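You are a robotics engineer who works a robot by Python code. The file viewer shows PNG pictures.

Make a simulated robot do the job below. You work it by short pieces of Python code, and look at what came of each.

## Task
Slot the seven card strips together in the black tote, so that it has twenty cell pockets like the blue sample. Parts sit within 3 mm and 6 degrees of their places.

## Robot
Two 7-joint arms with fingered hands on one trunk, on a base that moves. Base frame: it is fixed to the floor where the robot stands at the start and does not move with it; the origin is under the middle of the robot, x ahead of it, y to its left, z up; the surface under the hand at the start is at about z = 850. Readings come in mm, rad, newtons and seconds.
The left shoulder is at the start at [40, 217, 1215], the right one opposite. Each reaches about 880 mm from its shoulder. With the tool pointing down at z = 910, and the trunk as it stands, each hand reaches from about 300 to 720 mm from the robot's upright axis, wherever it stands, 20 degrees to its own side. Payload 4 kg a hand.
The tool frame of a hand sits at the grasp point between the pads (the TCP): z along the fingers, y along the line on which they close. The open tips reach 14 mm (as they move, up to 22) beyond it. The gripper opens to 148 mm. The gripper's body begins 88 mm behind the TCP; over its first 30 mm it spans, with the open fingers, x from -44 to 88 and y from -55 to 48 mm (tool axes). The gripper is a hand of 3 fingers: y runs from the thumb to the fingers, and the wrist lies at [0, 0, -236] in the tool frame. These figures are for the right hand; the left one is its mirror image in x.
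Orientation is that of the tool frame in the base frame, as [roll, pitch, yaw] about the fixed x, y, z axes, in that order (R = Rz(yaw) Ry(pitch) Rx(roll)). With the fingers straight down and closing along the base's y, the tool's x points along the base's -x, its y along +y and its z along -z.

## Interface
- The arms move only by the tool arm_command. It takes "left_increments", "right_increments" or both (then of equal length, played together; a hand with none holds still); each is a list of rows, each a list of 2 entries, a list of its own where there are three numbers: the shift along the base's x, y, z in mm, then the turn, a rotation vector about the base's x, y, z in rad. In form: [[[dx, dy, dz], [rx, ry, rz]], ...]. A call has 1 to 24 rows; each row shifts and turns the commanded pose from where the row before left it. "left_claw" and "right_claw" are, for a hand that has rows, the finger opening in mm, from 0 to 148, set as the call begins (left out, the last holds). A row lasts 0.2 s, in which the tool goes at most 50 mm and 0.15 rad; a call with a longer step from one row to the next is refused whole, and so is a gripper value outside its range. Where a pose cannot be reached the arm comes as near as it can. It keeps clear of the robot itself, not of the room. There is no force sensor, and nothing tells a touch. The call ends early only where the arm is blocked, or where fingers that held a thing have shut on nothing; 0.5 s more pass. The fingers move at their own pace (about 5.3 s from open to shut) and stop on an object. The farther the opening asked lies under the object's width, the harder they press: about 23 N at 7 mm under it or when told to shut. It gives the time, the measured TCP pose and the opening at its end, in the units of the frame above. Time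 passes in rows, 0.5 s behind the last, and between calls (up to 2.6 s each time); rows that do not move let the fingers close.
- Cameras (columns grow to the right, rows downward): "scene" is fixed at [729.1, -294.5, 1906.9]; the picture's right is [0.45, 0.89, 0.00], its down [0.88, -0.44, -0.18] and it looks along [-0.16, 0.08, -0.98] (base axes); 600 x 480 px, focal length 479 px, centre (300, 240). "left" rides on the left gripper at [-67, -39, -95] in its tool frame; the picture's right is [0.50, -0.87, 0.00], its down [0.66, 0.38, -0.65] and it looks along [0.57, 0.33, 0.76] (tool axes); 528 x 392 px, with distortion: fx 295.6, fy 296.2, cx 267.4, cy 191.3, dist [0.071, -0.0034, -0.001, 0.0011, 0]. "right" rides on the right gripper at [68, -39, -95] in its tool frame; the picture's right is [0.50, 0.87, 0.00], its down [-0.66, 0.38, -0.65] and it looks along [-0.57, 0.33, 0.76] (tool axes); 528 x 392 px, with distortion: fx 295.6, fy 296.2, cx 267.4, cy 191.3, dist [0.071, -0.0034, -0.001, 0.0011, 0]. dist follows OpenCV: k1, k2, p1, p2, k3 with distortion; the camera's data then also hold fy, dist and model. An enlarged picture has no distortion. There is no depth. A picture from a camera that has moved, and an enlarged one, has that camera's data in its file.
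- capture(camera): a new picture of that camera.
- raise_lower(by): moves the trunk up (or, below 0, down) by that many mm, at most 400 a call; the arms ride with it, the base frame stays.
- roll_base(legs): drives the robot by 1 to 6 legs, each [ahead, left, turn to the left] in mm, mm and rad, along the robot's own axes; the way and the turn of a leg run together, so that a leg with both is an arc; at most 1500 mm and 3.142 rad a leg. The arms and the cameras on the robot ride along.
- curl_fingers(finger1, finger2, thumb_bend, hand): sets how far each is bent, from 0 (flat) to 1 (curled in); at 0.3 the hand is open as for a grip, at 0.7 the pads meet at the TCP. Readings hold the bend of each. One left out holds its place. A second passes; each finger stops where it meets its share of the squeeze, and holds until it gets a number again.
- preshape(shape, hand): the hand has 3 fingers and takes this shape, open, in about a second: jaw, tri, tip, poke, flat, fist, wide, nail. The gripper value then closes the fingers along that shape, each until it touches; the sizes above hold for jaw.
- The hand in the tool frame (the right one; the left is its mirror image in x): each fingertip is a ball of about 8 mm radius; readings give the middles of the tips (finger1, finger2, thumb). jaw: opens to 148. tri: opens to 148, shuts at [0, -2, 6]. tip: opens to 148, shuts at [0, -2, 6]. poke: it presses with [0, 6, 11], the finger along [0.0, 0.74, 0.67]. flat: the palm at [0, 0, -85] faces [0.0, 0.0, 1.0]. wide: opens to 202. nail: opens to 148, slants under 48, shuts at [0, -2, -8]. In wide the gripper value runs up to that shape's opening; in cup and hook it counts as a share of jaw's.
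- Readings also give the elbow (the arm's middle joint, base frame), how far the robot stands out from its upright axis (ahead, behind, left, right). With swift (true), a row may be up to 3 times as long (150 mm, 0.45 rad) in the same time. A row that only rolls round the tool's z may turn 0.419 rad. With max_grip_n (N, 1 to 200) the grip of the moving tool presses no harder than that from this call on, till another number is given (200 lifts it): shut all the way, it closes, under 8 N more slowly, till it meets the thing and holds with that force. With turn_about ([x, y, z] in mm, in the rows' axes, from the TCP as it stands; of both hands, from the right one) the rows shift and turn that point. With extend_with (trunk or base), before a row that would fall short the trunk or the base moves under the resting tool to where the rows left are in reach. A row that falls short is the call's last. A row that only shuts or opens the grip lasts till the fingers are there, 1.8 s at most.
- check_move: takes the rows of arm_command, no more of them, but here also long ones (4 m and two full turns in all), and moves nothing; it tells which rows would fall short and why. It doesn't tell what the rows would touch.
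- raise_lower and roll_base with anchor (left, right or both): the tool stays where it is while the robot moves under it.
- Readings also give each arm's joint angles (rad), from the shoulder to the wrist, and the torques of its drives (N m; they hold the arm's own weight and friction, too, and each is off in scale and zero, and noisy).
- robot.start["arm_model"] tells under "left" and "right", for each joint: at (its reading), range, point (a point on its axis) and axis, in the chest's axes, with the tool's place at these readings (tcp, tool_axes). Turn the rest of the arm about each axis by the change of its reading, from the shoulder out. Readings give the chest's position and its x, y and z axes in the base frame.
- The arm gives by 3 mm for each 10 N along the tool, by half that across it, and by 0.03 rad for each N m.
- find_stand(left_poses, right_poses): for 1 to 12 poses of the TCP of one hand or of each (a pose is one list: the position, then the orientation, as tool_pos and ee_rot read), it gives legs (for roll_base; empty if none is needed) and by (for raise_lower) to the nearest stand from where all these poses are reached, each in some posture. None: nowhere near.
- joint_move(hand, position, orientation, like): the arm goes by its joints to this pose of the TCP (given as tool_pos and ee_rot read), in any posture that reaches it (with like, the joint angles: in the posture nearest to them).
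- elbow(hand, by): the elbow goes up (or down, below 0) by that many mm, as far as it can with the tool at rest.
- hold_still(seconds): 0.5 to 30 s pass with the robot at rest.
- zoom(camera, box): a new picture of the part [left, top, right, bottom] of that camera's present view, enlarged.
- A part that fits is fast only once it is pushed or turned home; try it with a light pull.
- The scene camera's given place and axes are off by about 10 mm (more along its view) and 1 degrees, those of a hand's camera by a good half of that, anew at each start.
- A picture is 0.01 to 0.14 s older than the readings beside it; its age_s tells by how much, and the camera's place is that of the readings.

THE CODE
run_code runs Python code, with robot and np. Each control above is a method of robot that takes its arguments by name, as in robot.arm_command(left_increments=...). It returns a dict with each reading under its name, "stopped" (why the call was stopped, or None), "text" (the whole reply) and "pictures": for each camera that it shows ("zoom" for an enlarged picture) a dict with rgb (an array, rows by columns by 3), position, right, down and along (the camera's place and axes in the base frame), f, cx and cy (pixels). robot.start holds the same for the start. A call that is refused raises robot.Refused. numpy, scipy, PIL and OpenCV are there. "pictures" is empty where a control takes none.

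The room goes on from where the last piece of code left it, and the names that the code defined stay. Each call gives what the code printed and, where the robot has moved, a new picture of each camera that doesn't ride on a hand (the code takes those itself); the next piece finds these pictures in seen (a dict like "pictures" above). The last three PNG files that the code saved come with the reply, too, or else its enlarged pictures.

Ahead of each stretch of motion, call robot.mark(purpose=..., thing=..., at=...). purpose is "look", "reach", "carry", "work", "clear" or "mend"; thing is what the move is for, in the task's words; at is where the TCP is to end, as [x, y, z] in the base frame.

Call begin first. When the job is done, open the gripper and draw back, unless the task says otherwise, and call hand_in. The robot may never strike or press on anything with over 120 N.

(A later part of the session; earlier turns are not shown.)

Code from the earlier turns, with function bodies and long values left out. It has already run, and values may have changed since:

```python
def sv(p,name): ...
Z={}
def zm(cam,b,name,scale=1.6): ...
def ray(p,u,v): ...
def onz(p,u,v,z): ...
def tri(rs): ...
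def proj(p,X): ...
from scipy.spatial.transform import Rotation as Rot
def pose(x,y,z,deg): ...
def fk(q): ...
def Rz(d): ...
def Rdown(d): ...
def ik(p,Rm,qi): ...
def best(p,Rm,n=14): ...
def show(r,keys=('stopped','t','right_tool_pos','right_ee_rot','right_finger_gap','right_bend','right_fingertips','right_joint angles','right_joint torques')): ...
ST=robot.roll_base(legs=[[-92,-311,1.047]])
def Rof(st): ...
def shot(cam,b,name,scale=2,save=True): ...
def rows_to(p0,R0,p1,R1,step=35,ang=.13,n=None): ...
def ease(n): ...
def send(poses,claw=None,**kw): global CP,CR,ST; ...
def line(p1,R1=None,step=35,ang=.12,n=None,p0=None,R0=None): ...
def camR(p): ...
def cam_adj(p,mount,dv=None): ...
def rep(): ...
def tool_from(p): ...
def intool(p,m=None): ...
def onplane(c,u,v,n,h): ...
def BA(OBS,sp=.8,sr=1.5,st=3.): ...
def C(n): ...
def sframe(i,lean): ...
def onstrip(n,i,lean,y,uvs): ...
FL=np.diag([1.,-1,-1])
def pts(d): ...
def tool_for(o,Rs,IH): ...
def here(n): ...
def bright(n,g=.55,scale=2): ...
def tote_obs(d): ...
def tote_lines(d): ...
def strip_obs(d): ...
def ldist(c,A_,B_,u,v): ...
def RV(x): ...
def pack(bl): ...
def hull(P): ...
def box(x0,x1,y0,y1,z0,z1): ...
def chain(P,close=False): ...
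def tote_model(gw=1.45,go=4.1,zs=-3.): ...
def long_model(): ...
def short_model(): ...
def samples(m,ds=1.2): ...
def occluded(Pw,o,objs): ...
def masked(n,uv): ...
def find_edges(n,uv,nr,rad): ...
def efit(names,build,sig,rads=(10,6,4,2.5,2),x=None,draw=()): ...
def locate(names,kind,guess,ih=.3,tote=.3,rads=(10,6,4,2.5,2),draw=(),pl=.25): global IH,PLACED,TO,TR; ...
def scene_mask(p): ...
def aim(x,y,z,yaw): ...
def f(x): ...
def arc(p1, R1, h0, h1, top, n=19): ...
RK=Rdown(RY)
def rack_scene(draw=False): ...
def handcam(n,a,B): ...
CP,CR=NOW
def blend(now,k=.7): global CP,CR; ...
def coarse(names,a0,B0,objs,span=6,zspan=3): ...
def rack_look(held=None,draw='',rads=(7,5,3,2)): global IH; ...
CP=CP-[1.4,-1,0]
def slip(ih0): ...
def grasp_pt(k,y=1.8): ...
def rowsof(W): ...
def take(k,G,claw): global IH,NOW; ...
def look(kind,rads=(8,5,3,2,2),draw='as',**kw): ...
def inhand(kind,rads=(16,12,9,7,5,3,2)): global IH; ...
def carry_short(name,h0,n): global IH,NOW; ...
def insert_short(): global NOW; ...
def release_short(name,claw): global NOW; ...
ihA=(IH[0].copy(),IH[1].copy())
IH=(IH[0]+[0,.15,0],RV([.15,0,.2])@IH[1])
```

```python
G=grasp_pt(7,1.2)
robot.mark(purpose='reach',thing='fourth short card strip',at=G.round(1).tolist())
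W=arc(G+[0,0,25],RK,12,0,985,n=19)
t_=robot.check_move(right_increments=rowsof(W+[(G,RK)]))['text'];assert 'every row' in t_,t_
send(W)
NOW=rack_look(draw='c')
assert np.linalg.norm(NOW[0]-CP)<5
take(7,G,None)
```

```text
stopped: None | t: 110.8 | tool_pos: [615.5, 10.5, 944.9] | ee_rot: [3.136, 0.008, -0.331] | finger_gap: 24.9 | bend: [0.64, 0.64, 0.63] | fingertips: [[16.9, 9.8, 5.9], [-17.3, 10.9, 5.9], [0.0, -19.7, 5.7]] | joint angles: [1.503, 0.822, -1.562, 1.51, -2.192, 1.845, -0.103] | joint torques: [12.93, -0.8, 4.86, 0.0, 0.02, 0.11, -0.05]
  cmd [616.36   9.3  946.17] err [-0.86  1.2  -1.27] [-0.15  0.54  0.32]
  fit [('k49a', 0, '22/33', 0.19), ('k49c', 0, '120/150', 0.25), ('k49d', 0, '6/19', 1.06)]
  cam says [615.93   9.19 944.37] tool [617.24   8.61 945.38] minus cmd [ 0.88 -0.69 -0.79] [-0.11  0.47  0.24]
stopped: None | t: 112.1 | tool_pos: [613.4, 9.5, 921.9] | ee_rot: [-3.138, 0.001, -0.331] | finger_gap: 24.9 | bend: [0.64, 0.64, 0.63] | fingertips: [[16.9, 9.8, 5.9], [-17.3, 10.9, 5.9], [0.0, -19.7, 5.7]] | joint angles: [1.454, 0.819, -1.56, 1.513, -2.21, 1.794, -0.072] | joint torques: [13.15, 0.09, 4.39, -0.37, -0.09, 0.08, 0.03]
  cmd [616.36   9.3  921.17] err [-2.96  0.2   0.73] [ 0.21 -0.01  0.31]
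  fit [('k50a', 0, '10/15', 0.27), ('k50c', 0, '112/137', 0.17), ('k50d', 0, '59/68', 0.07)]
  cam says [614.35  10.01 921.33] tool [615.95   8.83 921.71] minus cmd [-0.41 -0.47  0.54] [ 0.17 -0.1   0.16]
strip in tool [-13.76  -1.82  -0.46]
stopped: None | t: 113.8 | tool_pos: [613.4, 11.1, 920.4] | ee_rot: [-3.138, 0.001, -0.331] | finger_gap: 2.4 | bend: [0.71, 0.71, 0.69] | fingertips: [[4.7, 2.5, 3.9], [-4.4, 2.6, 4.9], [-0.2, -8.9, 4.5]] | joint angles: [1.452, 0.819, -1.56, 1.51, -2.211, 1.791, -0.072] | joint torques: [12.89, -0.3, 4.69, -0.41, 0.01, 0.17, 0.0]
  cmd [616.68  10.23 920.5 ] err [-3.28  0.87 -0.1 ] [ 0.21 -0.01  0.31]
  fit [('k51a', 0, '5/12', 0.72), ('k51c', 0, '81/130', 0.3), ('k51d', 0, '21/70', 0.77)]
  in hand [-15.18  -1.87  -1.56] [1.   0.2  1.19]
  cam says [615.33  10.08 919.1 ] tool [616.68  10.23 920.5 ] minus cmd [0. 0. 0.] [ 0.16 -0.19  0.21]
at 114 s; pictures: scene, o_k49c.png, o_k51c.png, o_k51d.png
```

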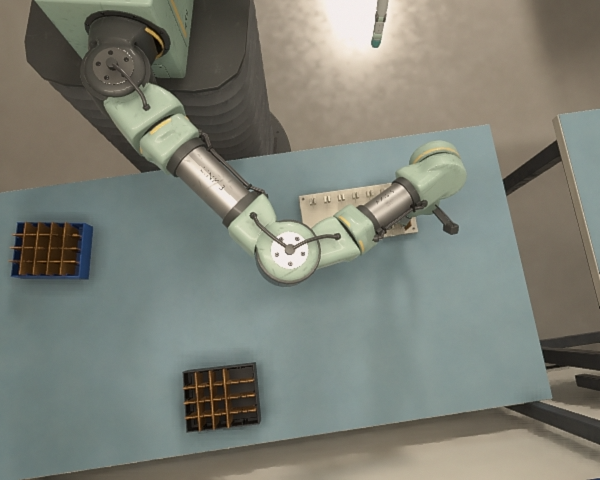

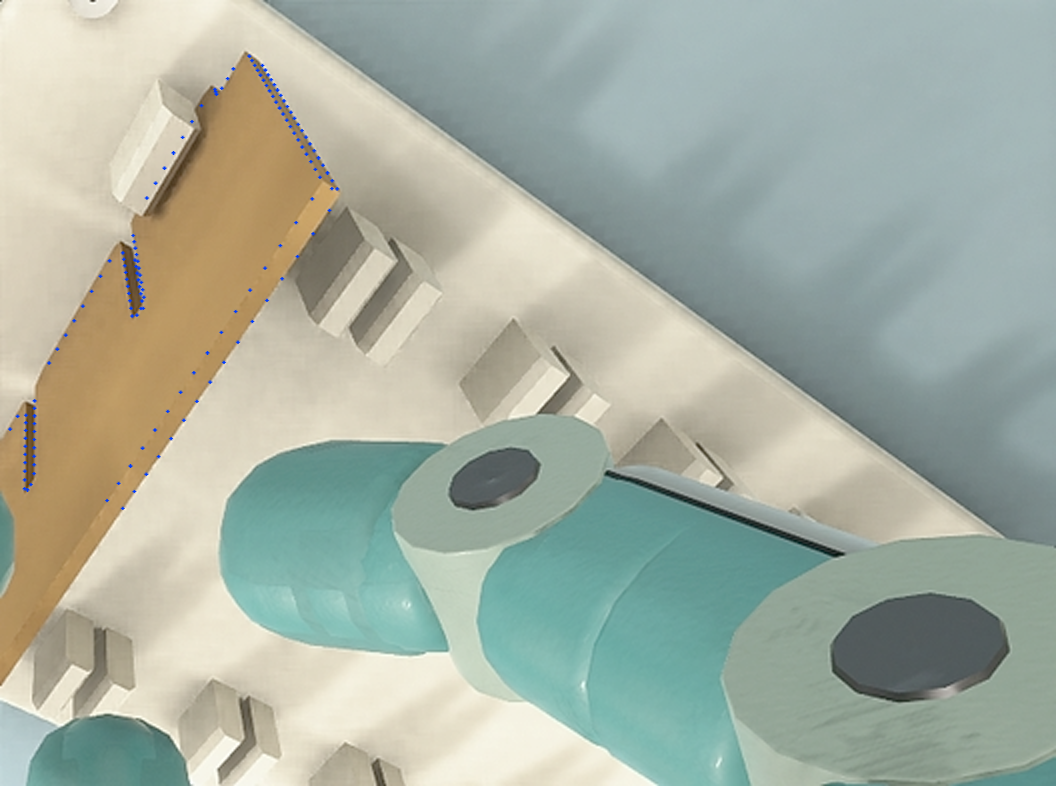

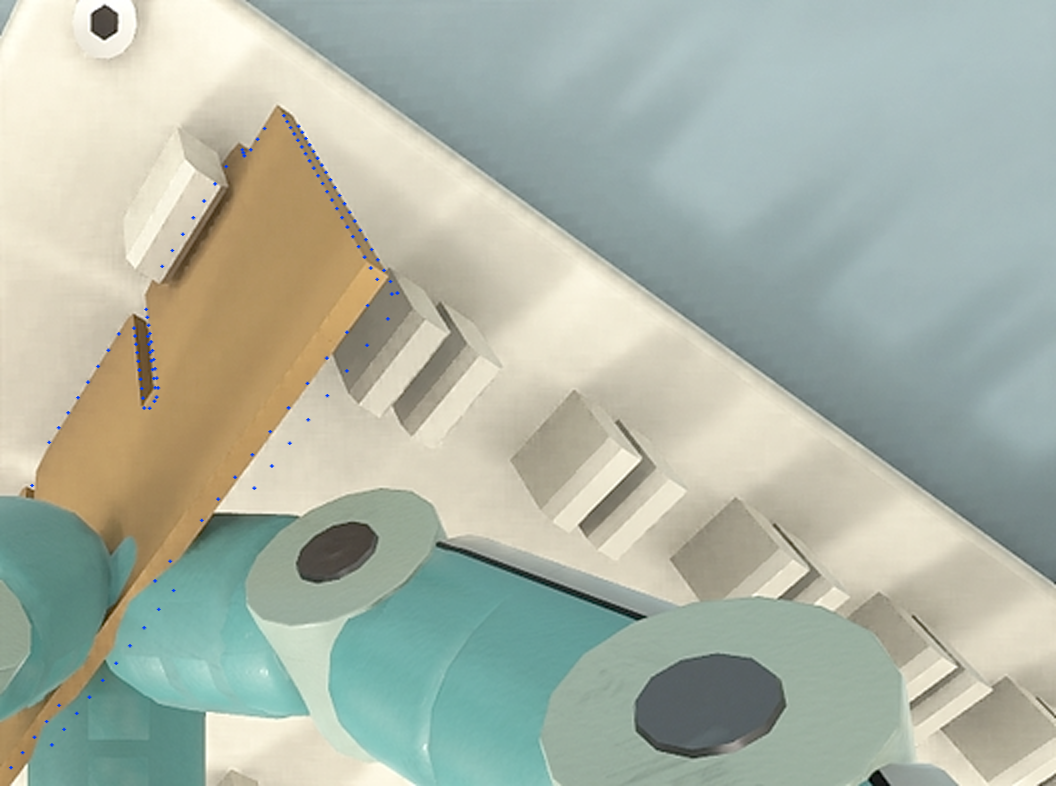

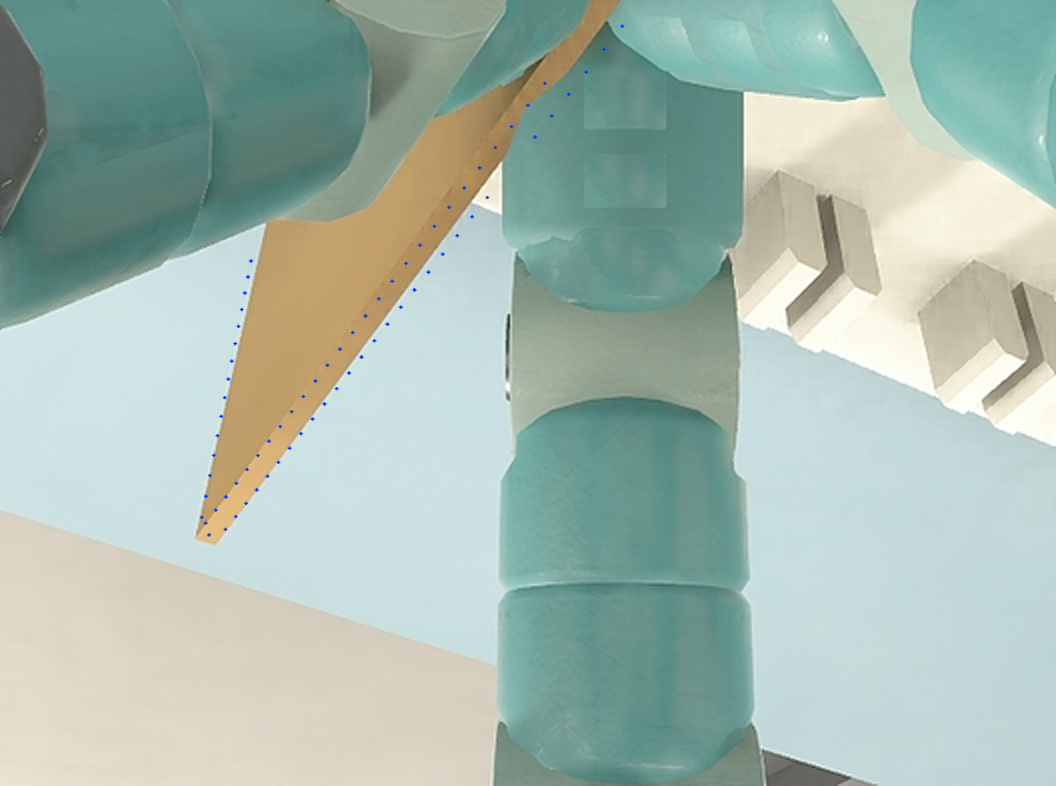

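```python
IH=(np.array([-13.9,-3.1,-2.3]),RV([-.5,-.3,0])@FL)
inhand('short',rads=(8,6,4,3,2))
XS=42
robot.mark(purpose='carry',thing='fourth short card strip',at=aim(XS,0,36.5,-90)[0].round(1).tolist())
g,Rg=aim(XS,0,89,-90)
W=arc(g,Rg,42,6,1020,n=22)
t_=robot.check_move(right_increments=rowsof(W))['text'];assert 'every row' in t_,t_
send(W);inhand('short',rads=(9,7,5,3,2))
NOW=look('short',draw='scd',rads=(9,7,5,3,2,2),ih=.6)
```

```text
fit [('k52c', 0, '98/120', 0.14), ('k52d', 0, '60/69', 0.08)]
  in hand [-14.26  -3.14  -2.36] [-0.54 -0.45  0.29]
stopped: None | t: 118.9 | tool_pos: [808.2, -476.9, 981.7] | ee_rot: [-3.135, -0.008, -0.358] | finger_gap: 2.4 | bend: [0.71, 0.71, 0.69] | fingertips: [[4.7, 2.5, 3.9], [-4.4, 2.6, 4.9], [-0.2, -8.9, 4.5]] | joint angles: [1.695, 1.808, -1.628, 1.379, -2.26, 1.97, -1.257] | joint torques: [1.77, -2.19, 4.73, -0.45, 0.05, 0.11, 0.02]
  cmd [ 809.84 -475.95  983.12] err [-1.64 -0.95 -1.42] [-0.09  0.04  0.35]
  fit [('k53c', 0, '87/121', 0.3), ('k53d', 0, '62/70', 0.17)]
  in hand [-14.4   -2.95  -2.3 ] [-0.44 -0.49  0.86]
  fit [('k54a', 0, '74/98', 0.66), ('k54a', 1, '48/52', 0.29), ('k54a', 2, '103/104', 0.25), ('k54a', 3, '48/55', 0.3), ('k54a', 7, '5/7', 0.37), ('k54c', 0, '132/168', 0.5), ('k54c', 1, '7/14', 0.34), ('k54c', 2, '70/71', 0.2), ('k54c', 3, '172/186', 0.39), ('k54c', 4, '48/50', 0.35), ('k54c', 5, '71/83', 0.36), ('k54c', 6, '49/64', 0.21), ('k54c', 7, '84/120', 0.36), ('k54d', 1, '0/5', 1.65), ('k54d', 6, '0/11', 2.08), ('k54d', 7, '61/68', 0.16), ('k54s', 0, '311/376', 0.35), ('k54s', 1, '233/254', 0.35), ('k54s', 2, '50/54', 0.27), ('k54s', 3, '2/26', 1.12), ('k54s', 4, '66/70', 0.22), ('k54s', 5, '57/69', 0.31), ('k54s', 6, '61/73', 0.31), ('k54s', 7, '100/116', 0.33)]
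  d tool [ 0.15  0.67  0.71 -0.16  0.03  0.18] d inhand [ 0.1  -0.15 -0.29 -0.17 -0.12 -0.04] d tote [0.04 0.04 0.05]
   long top [ 0.11 28.1  20.77] low [  0.13  28.09 -34.23] rot [-0.01 -0.03  0.02]
   long top [ 0.12  0.09 20.52] low [  0.34   0.18 -34.48] rot [ 0.09 -0.22 -0.02]
   long top [ -0.05 -27.75  20.41] low [  0.07 -27.71 -34.59] rot [ 0.04 -0.13 -0.17]
   short top [-41.67   0.02  20.98] low [-41.24   0.03 -34.02] rot [ 0.01 -0.46  0.27]
   short top [-13.98   0.22  20.55] low [-13.47   0.03 -34.45] rot [-0.2  -0.53 -0.05]
   short top [13.84  0.3  20.51] low [ 14.04   0.25 -34.49] rot [-0.05 -0.21 -0.02]
   short top [41.38  0.71 87.97] low [41.2   0.77 32.97] rot [ 0.06  0.19 -0.18]
  tool [ 809.06 -476.11  981.89] minus cmd [-0.78 -0.16 -1.22] [-0.15 -0.04  0.4 ]
at 119 s; pictures: scene, o_k54s.png, o_k54c.png, o_k54d.png
```

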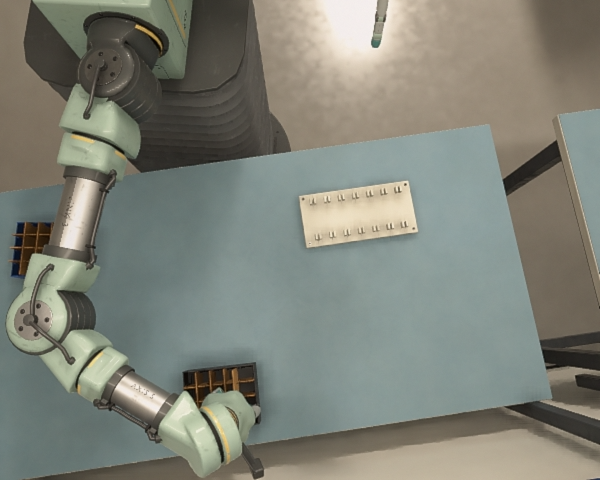

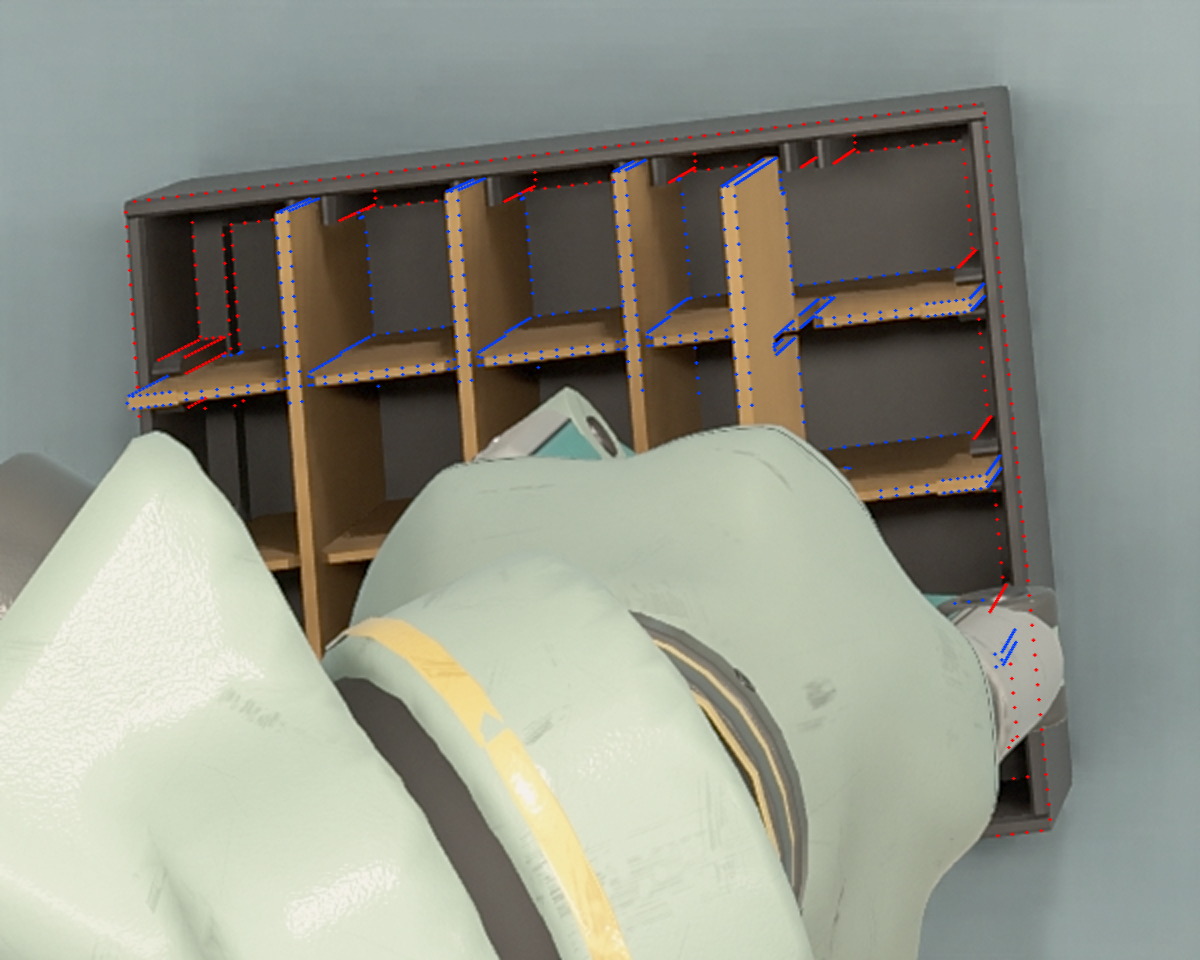

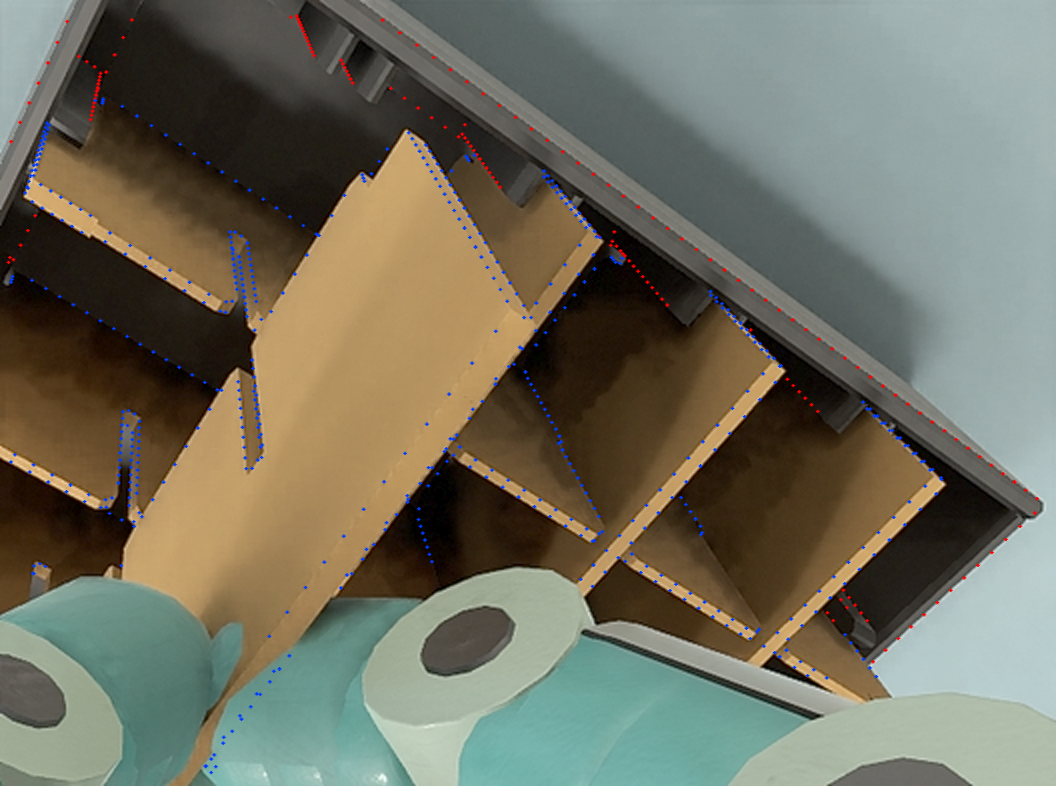

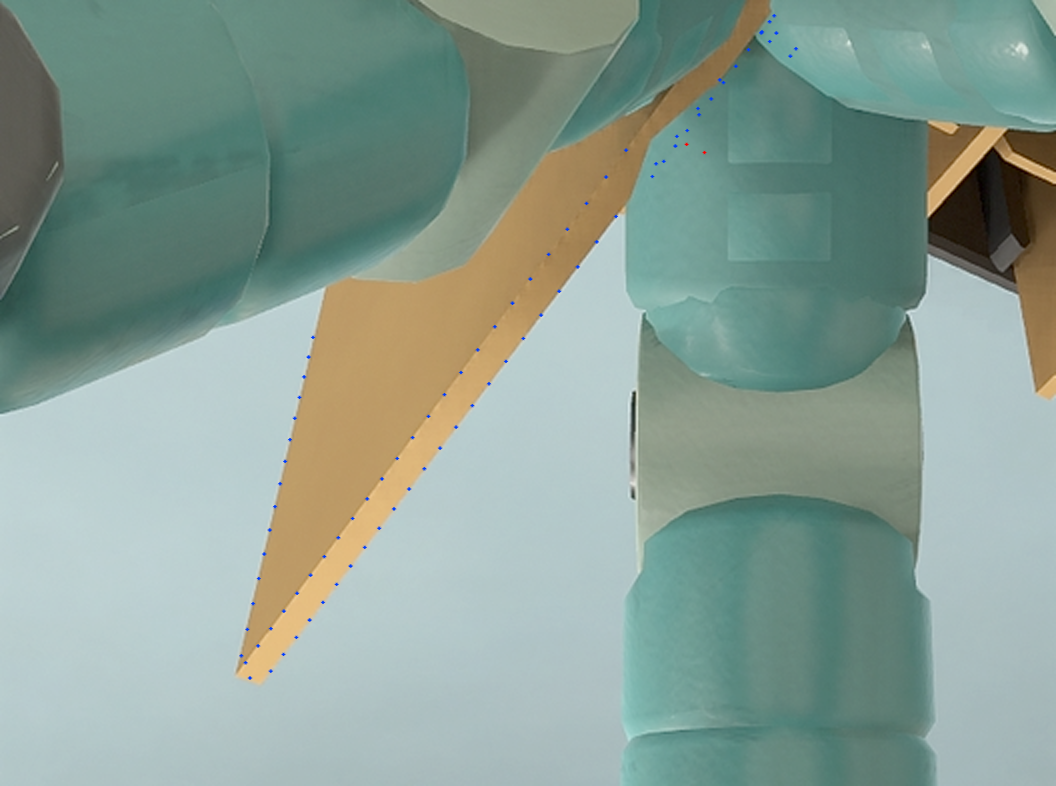

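```python
insert_short()
```

```text
stopped: None | t: 120.9 | tool_pos: [808.5, -475.1, 953.5] | ee_rot: [-3.131, -0.009, -0.356] | finger_gap: 2.4 | bend: [0.71, 0.71, 0.69] | fingertips: [[4.7, 2.5, 3.9], [-4.4, 2.6, 4.9], [-0.2, -8.9, 4.5]] | joint angles: [1.763, 1.81, -1.772, 1.37, -2.203, 1.859, -1.208] | joint torques: [2.06, -3.81, 4.37, -0.58, 0.05, 0.03, -0.01]
  cmd [ 809.96 -475.78  952.93] err [-1.46  0.68  0.57] [ 0.09  0.07 -0.11]
  fit [('k55a', 0, '67/82', 0.43), ('k55a', 1, '7/8', 0.58), ('k55a', 2, '63/64', 0.27), ('k55a', 3, '48/53', 0.28), ('k55a', 7, '5/7', 0.58), ('k55c', 0, '96/141', 0.58), ('k55c', 2, '22/25', 0.16), ('k55c', 3, '101/112', 0.28), ('k55c', 4, '24/24', 0.41), ('k55c', 5, '44/51', 0.29), ('k55c', 6, '45/49', 0.22), ('k55c', 7, '80/114', 0.38), ('k55d', 0, '2/2', 0.47), ('k55d', 6, '12/13', 0.17), ('k55d', 7, '64/69', 0.13), ('k55s', 0, '302/359', 0.34), ('k55s', 1, '215/245', 0.3), ('k55s', 2, '39/43', 0.26), ('k55s', 4, '62/67', 0.23), ('k55s', 5, '53/66', 0.34), ('k55s', 6, '59/68', 0.33), ('k55s', 7, '96/112', 0.32)]
  d tool [ 0.22  0.11  0.78  0.07 -0.12  0.01] d inhand [ 0.02 -0.06 -0.14 -0.06  0.03  0.05] d tote [0.01 0.02 0.01]
   long top [ 0.09 28.05 20.81] low [  0.1   28.   -34.19] rot [-0.05 -0.02 -0.02]
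   long top [ 0.14  0.12 20.52] low [  0.42   0.13 -34.48] rot [ 0.01 -0.29 -0.  ]
   long top [ -0.07 -27.66  20.35] low [  0.13 -27.68 -34.65] rot [-0.02 -0.21 -0.17]
   short top [-41.68   0.01  20.94] low [-41.23   0.04 -34.05] rot [ 0.03 -0.47  0.3 ]
   short top [-13.95   0.29  20.67] low [-13.52   0.12 -34.32] rot [-0.17 -0.45 -0.07]
   short top [13.77  0.34 20.56] low [ 14.01   0.22 -34.44] rot [-0.13 -0.25  0.  ]
   short top [42.08  0.08 59.17] low [42.29  0.19  4.17] rot [ 0.12 -0.21 -0.23]
  tool [ 809.86 -475.73  952.91] minus cmd [-0.11  0.05 -0.02] [ 0.3   0.04 -0.18]
(np.float64(0.15608160629086357), np.float64(0.07843356115923035))
stopped: None | t: 122.7 | tool_pos: [807.6, -475.7, 932.4] | ee_rot: [-3.131, -0.009, -0.356] | finger_gap: 2.4 | bend: [0.71, 0.71, 0.69] | fingertips: [[4.7, 2.5, 3.9], [-4.4, 2.6, 4.9], [-0.2, -8.9, 4.5]] | joint angles: [1.768, 1.806, -1.845, 1.363, -2.145, 1.765, -1.164] | joint torques: [1.81, -3.4, 4.08, -0.57, 0.03, 0.15, -0.03]
  cmd [ 809.93 -475.82  931.3 ] err [-2.33  0.12  1.1 ] [ 0.03  0.07 -0.17]
  fit [('k56a', 0, '60/70', 0.31), ('k56a', 2, '33/38', 0.28), ('k56a', 3, '46/53', 0.3), ('k56a', 7, '5/7', 0.3), ('k56c', 0, '97/128', 0.58), ('k56c', 2, '9/10', 0.11), ('k56c', 3, '53/64', 0.28), ('k56c', 5, '25/37', 0.41), ('k56c', 6, '44/51', 0.31), ('k56c', 7, '74/94', 0.26), ('k56d', 0, '7/7', 0.16), ('k56d', 1, '5/7', 0.38), ('k56d', 6, '12/13', 0.1), ('k56d', 7, '63/69', 0.18), ('k56s', 0, '291/340', 0.32), ('k56s', 1, '185/210', 0.19), ('k56s', 2, '34/37', 0.3), ('k56s', 4, '62/65', 0.22), ('k56s', 5, '57/64', 0.2), ('k56s', 6, '53/64', 0.38), ('k56s', 7, '80/87', 0.42)]
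  d tool [ 0.02 -0.21  0.91  0.23 -0.32 -0.07] d inhand [ 0.05 -0.06 -0.17 -0.05  0.1  -0.15] d tote [-0.02  0.02 -0.  ]
   long top [ 0.1  28.17 20.8 ] low [  0.18  27.99 -34.2 ] rot [-0.19 -0.08 -0.03]
   long top [ 0.11  0.08 20.46] low [  0.4    0.01 -34.54] rot [-0.07 -0.3   0.05]
   long top [ -0.13 -27.4   20.41] low [  0.09 -27.69 -34.59] rot [-0.3  -0.23 -0.11]
   short top [-41.72  -0.    20.95] low [-41.27   0.   -34.05] rot [ 0.   -0.47  0.28]
   short top [-13.94   0.12  20.71] low [-13.53   0.09 -34.29] rot [-0.03 -0.43 -0.08]
   short top [13.78  0.46 20.54] low [ 14.02   0.13 -34.46] rot [-0.34 -0.26  0.08]
   short top [42.22  0.56 38.26] low [ 42.46   0.44 -16.74] rot [-0.13 -0.25 -0.05]
  tool [ 809.38 -475.46  931.86] minus cmd [-0.54  0.36  0.55] [ 0.27 -0.14 -0.21]
(np.float64(0.3416312461939107), np.float64(0.19565529608613466)) TCP over long strips 15.021767017708136
at 123 s; pictures: scene, o_k56c.png, o_k56s.png
```

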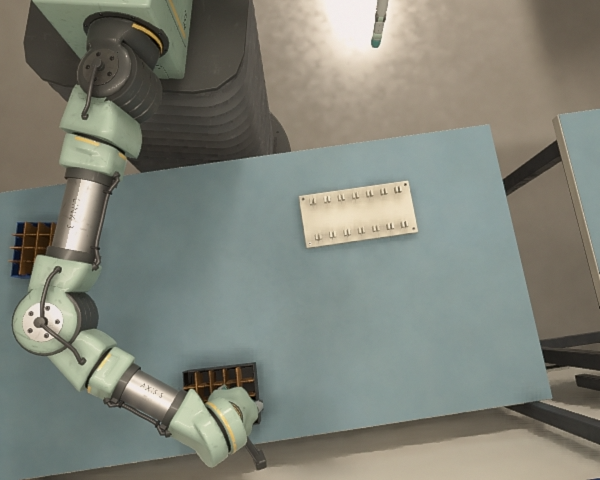

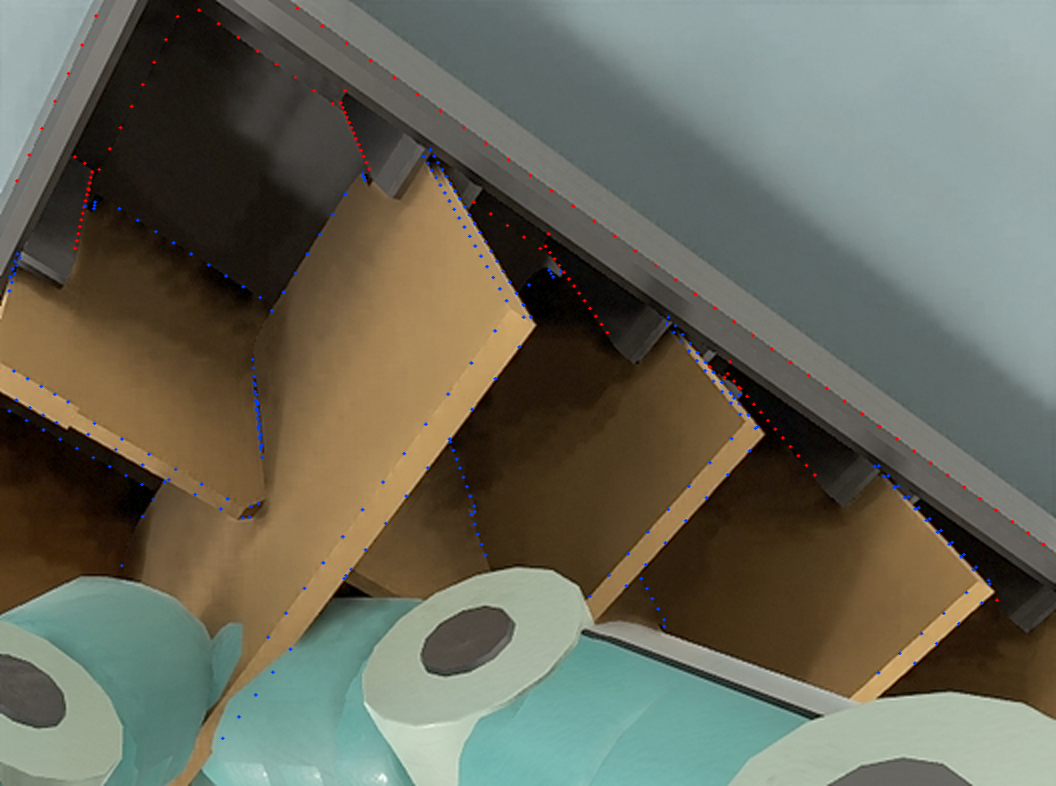

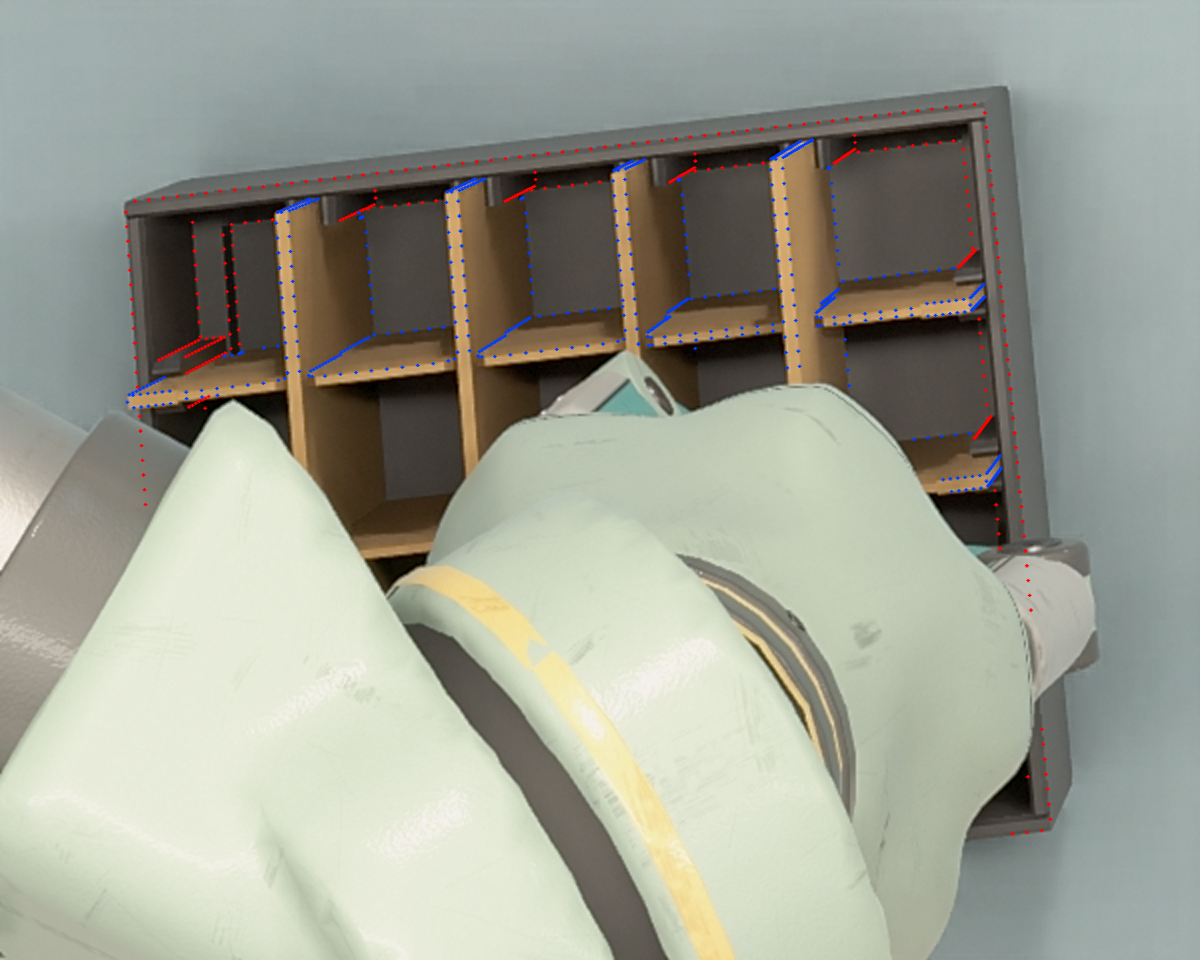

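```python
release_short('fourth short card strip',18)
```

```text
stopped: None | t: 124.1 | tool_pos: [807.9, -475.8, 932.6] | ee_rot: [-3.132, -0.006, -0.357] | finger_gap: 19.9 | bend: [0.65, 0.65, 0.64] | fingertips: [[14.4, 8.6, 6.5], [-15.1, 8.6, 5.9], [0.8, -16.9, 5.2]] | joint angles: [1.768, 1.805, -1.845, 1.363, -2.145, 1.765, -1.166] | joint torques: [1.61, -3.71, 4.56, -0.96, -0.06, 0.13, -0.02]
  cmd [ 809.93 -475.82  931.3 ] err [-2.03  0.02  1.3 ] [ 0.04  0.25 -0.23]
  fit [('k57a', 0, '55/70', 0.38), ('k57a', 2, '23/34', 0.29), ('k57a', 3, '41/48', 0.32), ('k57a', 7, '7/8', 0.47), ('k57c', 0, '90/129', 0.58), ('k57c', 2, '9/10', 0.14), ('k57c', 3, '49/70', 0.33), ('k57c', 5, '21/38', 0.44), ('k57c', 6, '43/59', 0.33), ('k57c', 7, '68/82', 0.26), ('k57d', 0, '10/11', 0.32), ('k57d', 1, '6/11', 0.96), ('k57d', 2, '1/4', 1.07), ('k57d', 6, '12/14', 0.05), ('k57d', 7, '32/32', 0.1), ('k57s', 0, '279/321', 0.34), ('k57s', 1, '140/158', 0.27), ('k57s', 2, '16/19', 0.23), ('k57s', 4, '61/65', 0.21), ('k57s', 5, '47/50', 0.24), ('k57s', 6, '48/61', 0.45), ('k57s', 7, '67/78', 0.33)]
  d tool [ 0.22 -0.12  1.13  0.21 -0.21 -0.07] d inhand [-0. -0.  0. -0. -0.  0.] d tote [0.01 0.03 0.  ]
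   long top [ 0.22 28.2  21.61] low [  0.53  28.   -33.39] rot [-0.2  -0.32 -0.01]
   long top [ 0.14  0.59 21.03] low [  0.72   0.29 -33.96] rot [-0.31 -0.6  -0.21]
   long top [  0.04 -27.67  21.06] low [  1.   -27.63 -33.93] rot [ 0.05 -1.   -0.34]
   short top [-41.85   0.01  20.97] low [-41.38  -0.02 -34.03] rot [-0.03 -0.48  0.15]
   short top [-14.15   0.11  21.1 ] low [-13.74   0.15 -33.9 ] rot [ 0.04 -0.43 -0.44]
   short top [14.22  0.34 21.89] low [ 14.46  -0.12 -33.1 ] rot [-0.48 -0.25  0.22]
   short top [41.97  0.13 21.82] low [ 42.19  -0.16 -33.17] rot [-0.3  -0.23  0.17]
  tool [ 809.75 -475.47  933.21] minus cmd [-0.18  0.36  1.91] [ 0.28 -0.02 -0.21]
at 124 s; pictures: scene, o_k57c.png, o_k57s.png
```

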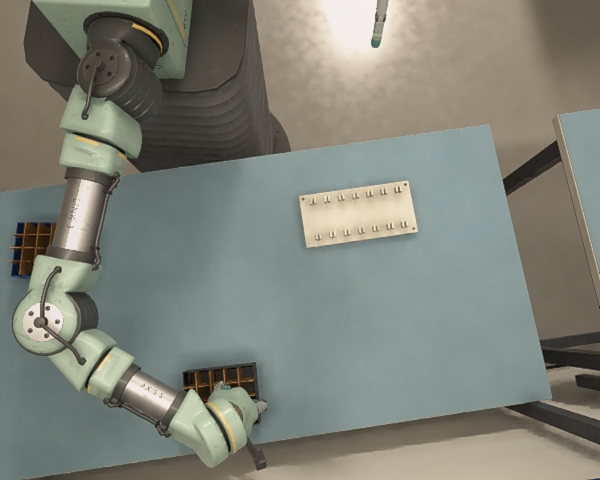

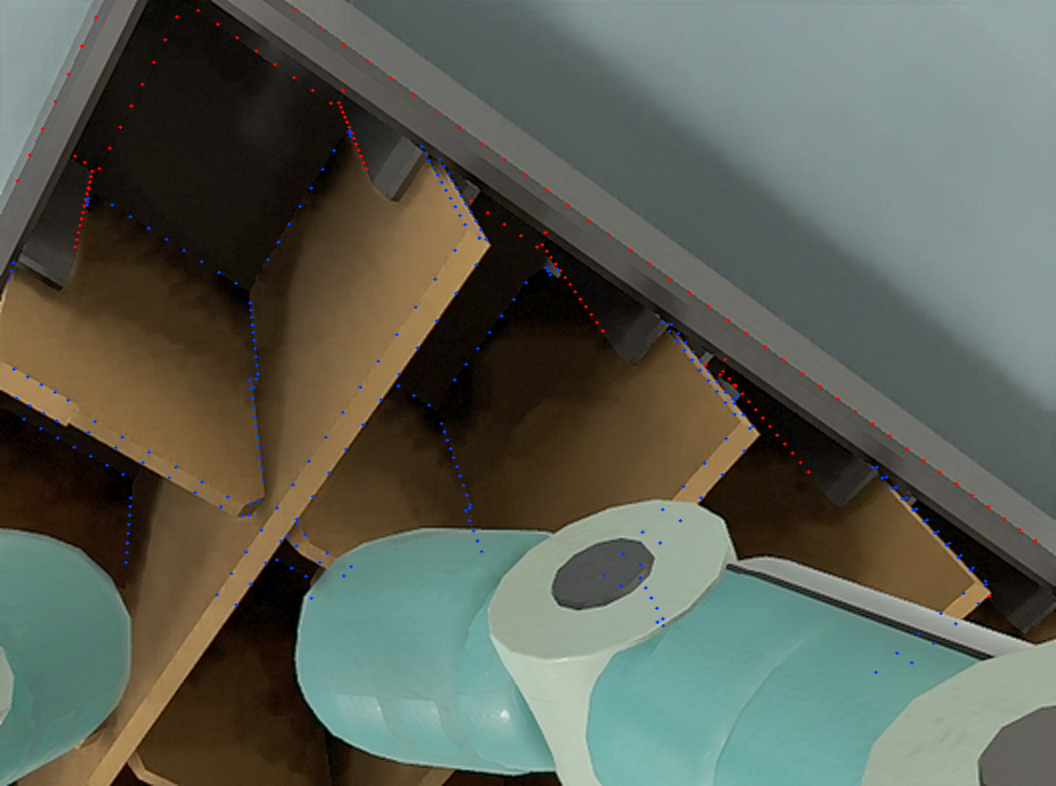

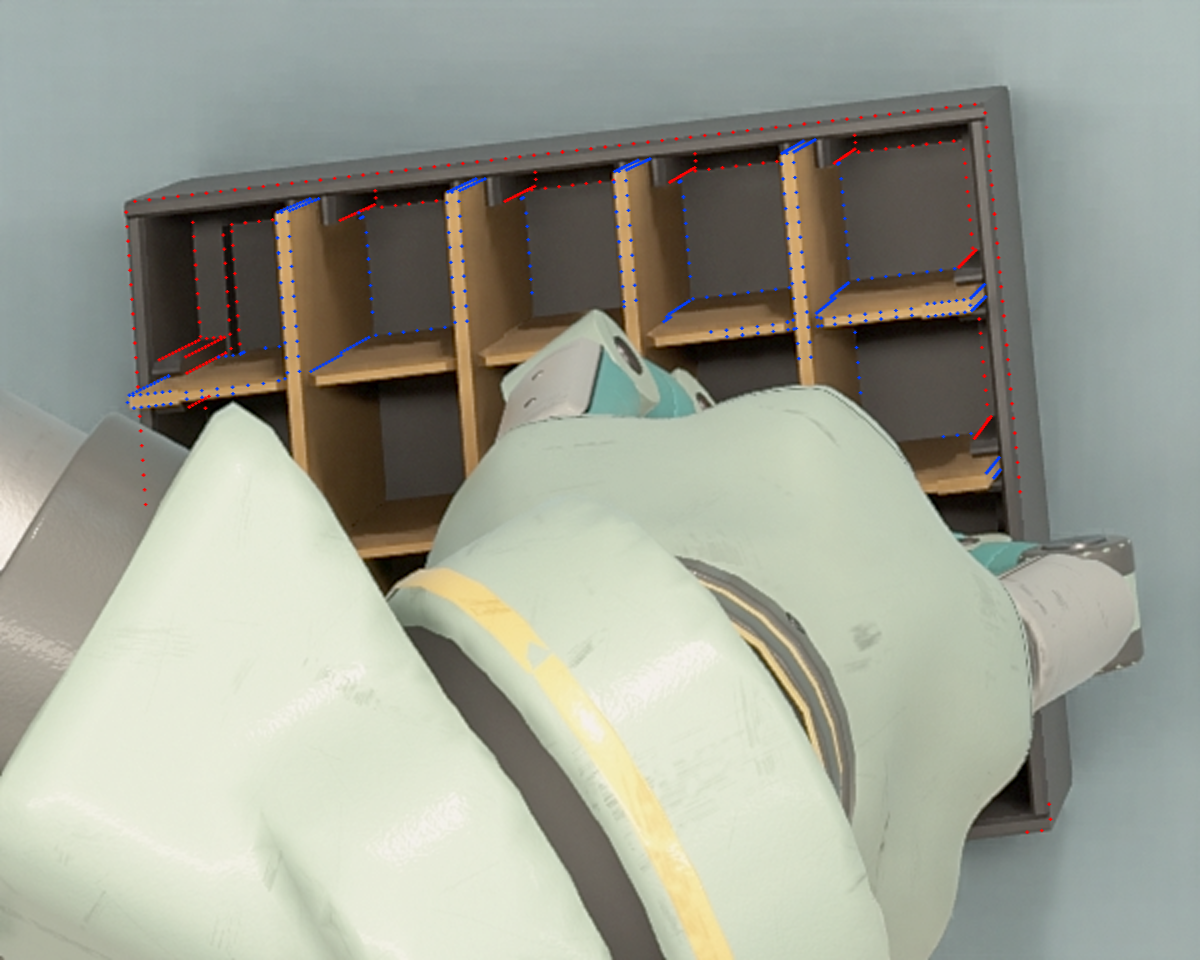

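```python
END=np.array([735.,-640,1075])
robot.mark(purpose='clear',thing='black tote',at=END.tolist())
p0=CP.copy()
send([(p0+[0,0,h],CR) for h in (8,24,46,66,80)],claw=148)
shot('right',[60,0,330,200],'fa',save=False);shot('right',[220,0,490,200],'fc');F1=(CP.copy(),ST)
d=END-CP;p0=CP.copy()
send([(p0+d*[s,s,np.sin(s*np.pi/2)],CR) for s in ease(8)])
shot('scene',[172,355,272,435],'fs');Z['fs']['mask']=np.zeros((480,600),bool)
shot('scene',[5,212,105,292],'fblue');
```

```text
stopped: None | t: 125.7 | tool_pos: [808.0, -473.3, 1012.8] | ee_rot: [-3.132, -0.006, -0.357] | finger_gap: 147.4 | bend: [0.3, 0.3, 0.3] | fingertips: [[69.6, 40.4, 6.3], [-71.1, 41.2, 6.4], [-0.2, -82.5, 6.5]] | joint angles: [1.698, 1.794, -1.531, 1.368, -2.358, 2.115, -1.34] | joint torques: [2.05, -3.33, 4.71, -0.12, -0.1, 0.23, -0.09]
  cmd [ 809.93 -475.82 1011.3 ] err [-1.93  2.52  1.5 ] [ 0.04  0.25 -0.23]
stopped: None | t: 127.9 | tool_pos: [735.7, -640.5, 1077.7] | ee_rot: [-3.13, -0.006, -0.355] | finger_gap: 147.5 | bend: [0.3, 0.3, 0.3] | fingertips: [[69.6, 40.4, 6.3], [-71.1, 41.2, 6.4], [0.2, -81.8, 5.9]] | joint angles: [1.438, 2.152, -1.241, 1.395, -2.33, 2.236, -1.723] | joint torques: [-3.79, 1.98, 4.24, -0.78, 0.0, 0.1, -0.01]
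  cmd [ 735. -640. 1075.] err [ 0.7 -0.5  2.7] [ 0.15  0.21 -0.11]
at 128 s; pictures: scene, fc.png, fs.png, fblue.png
```

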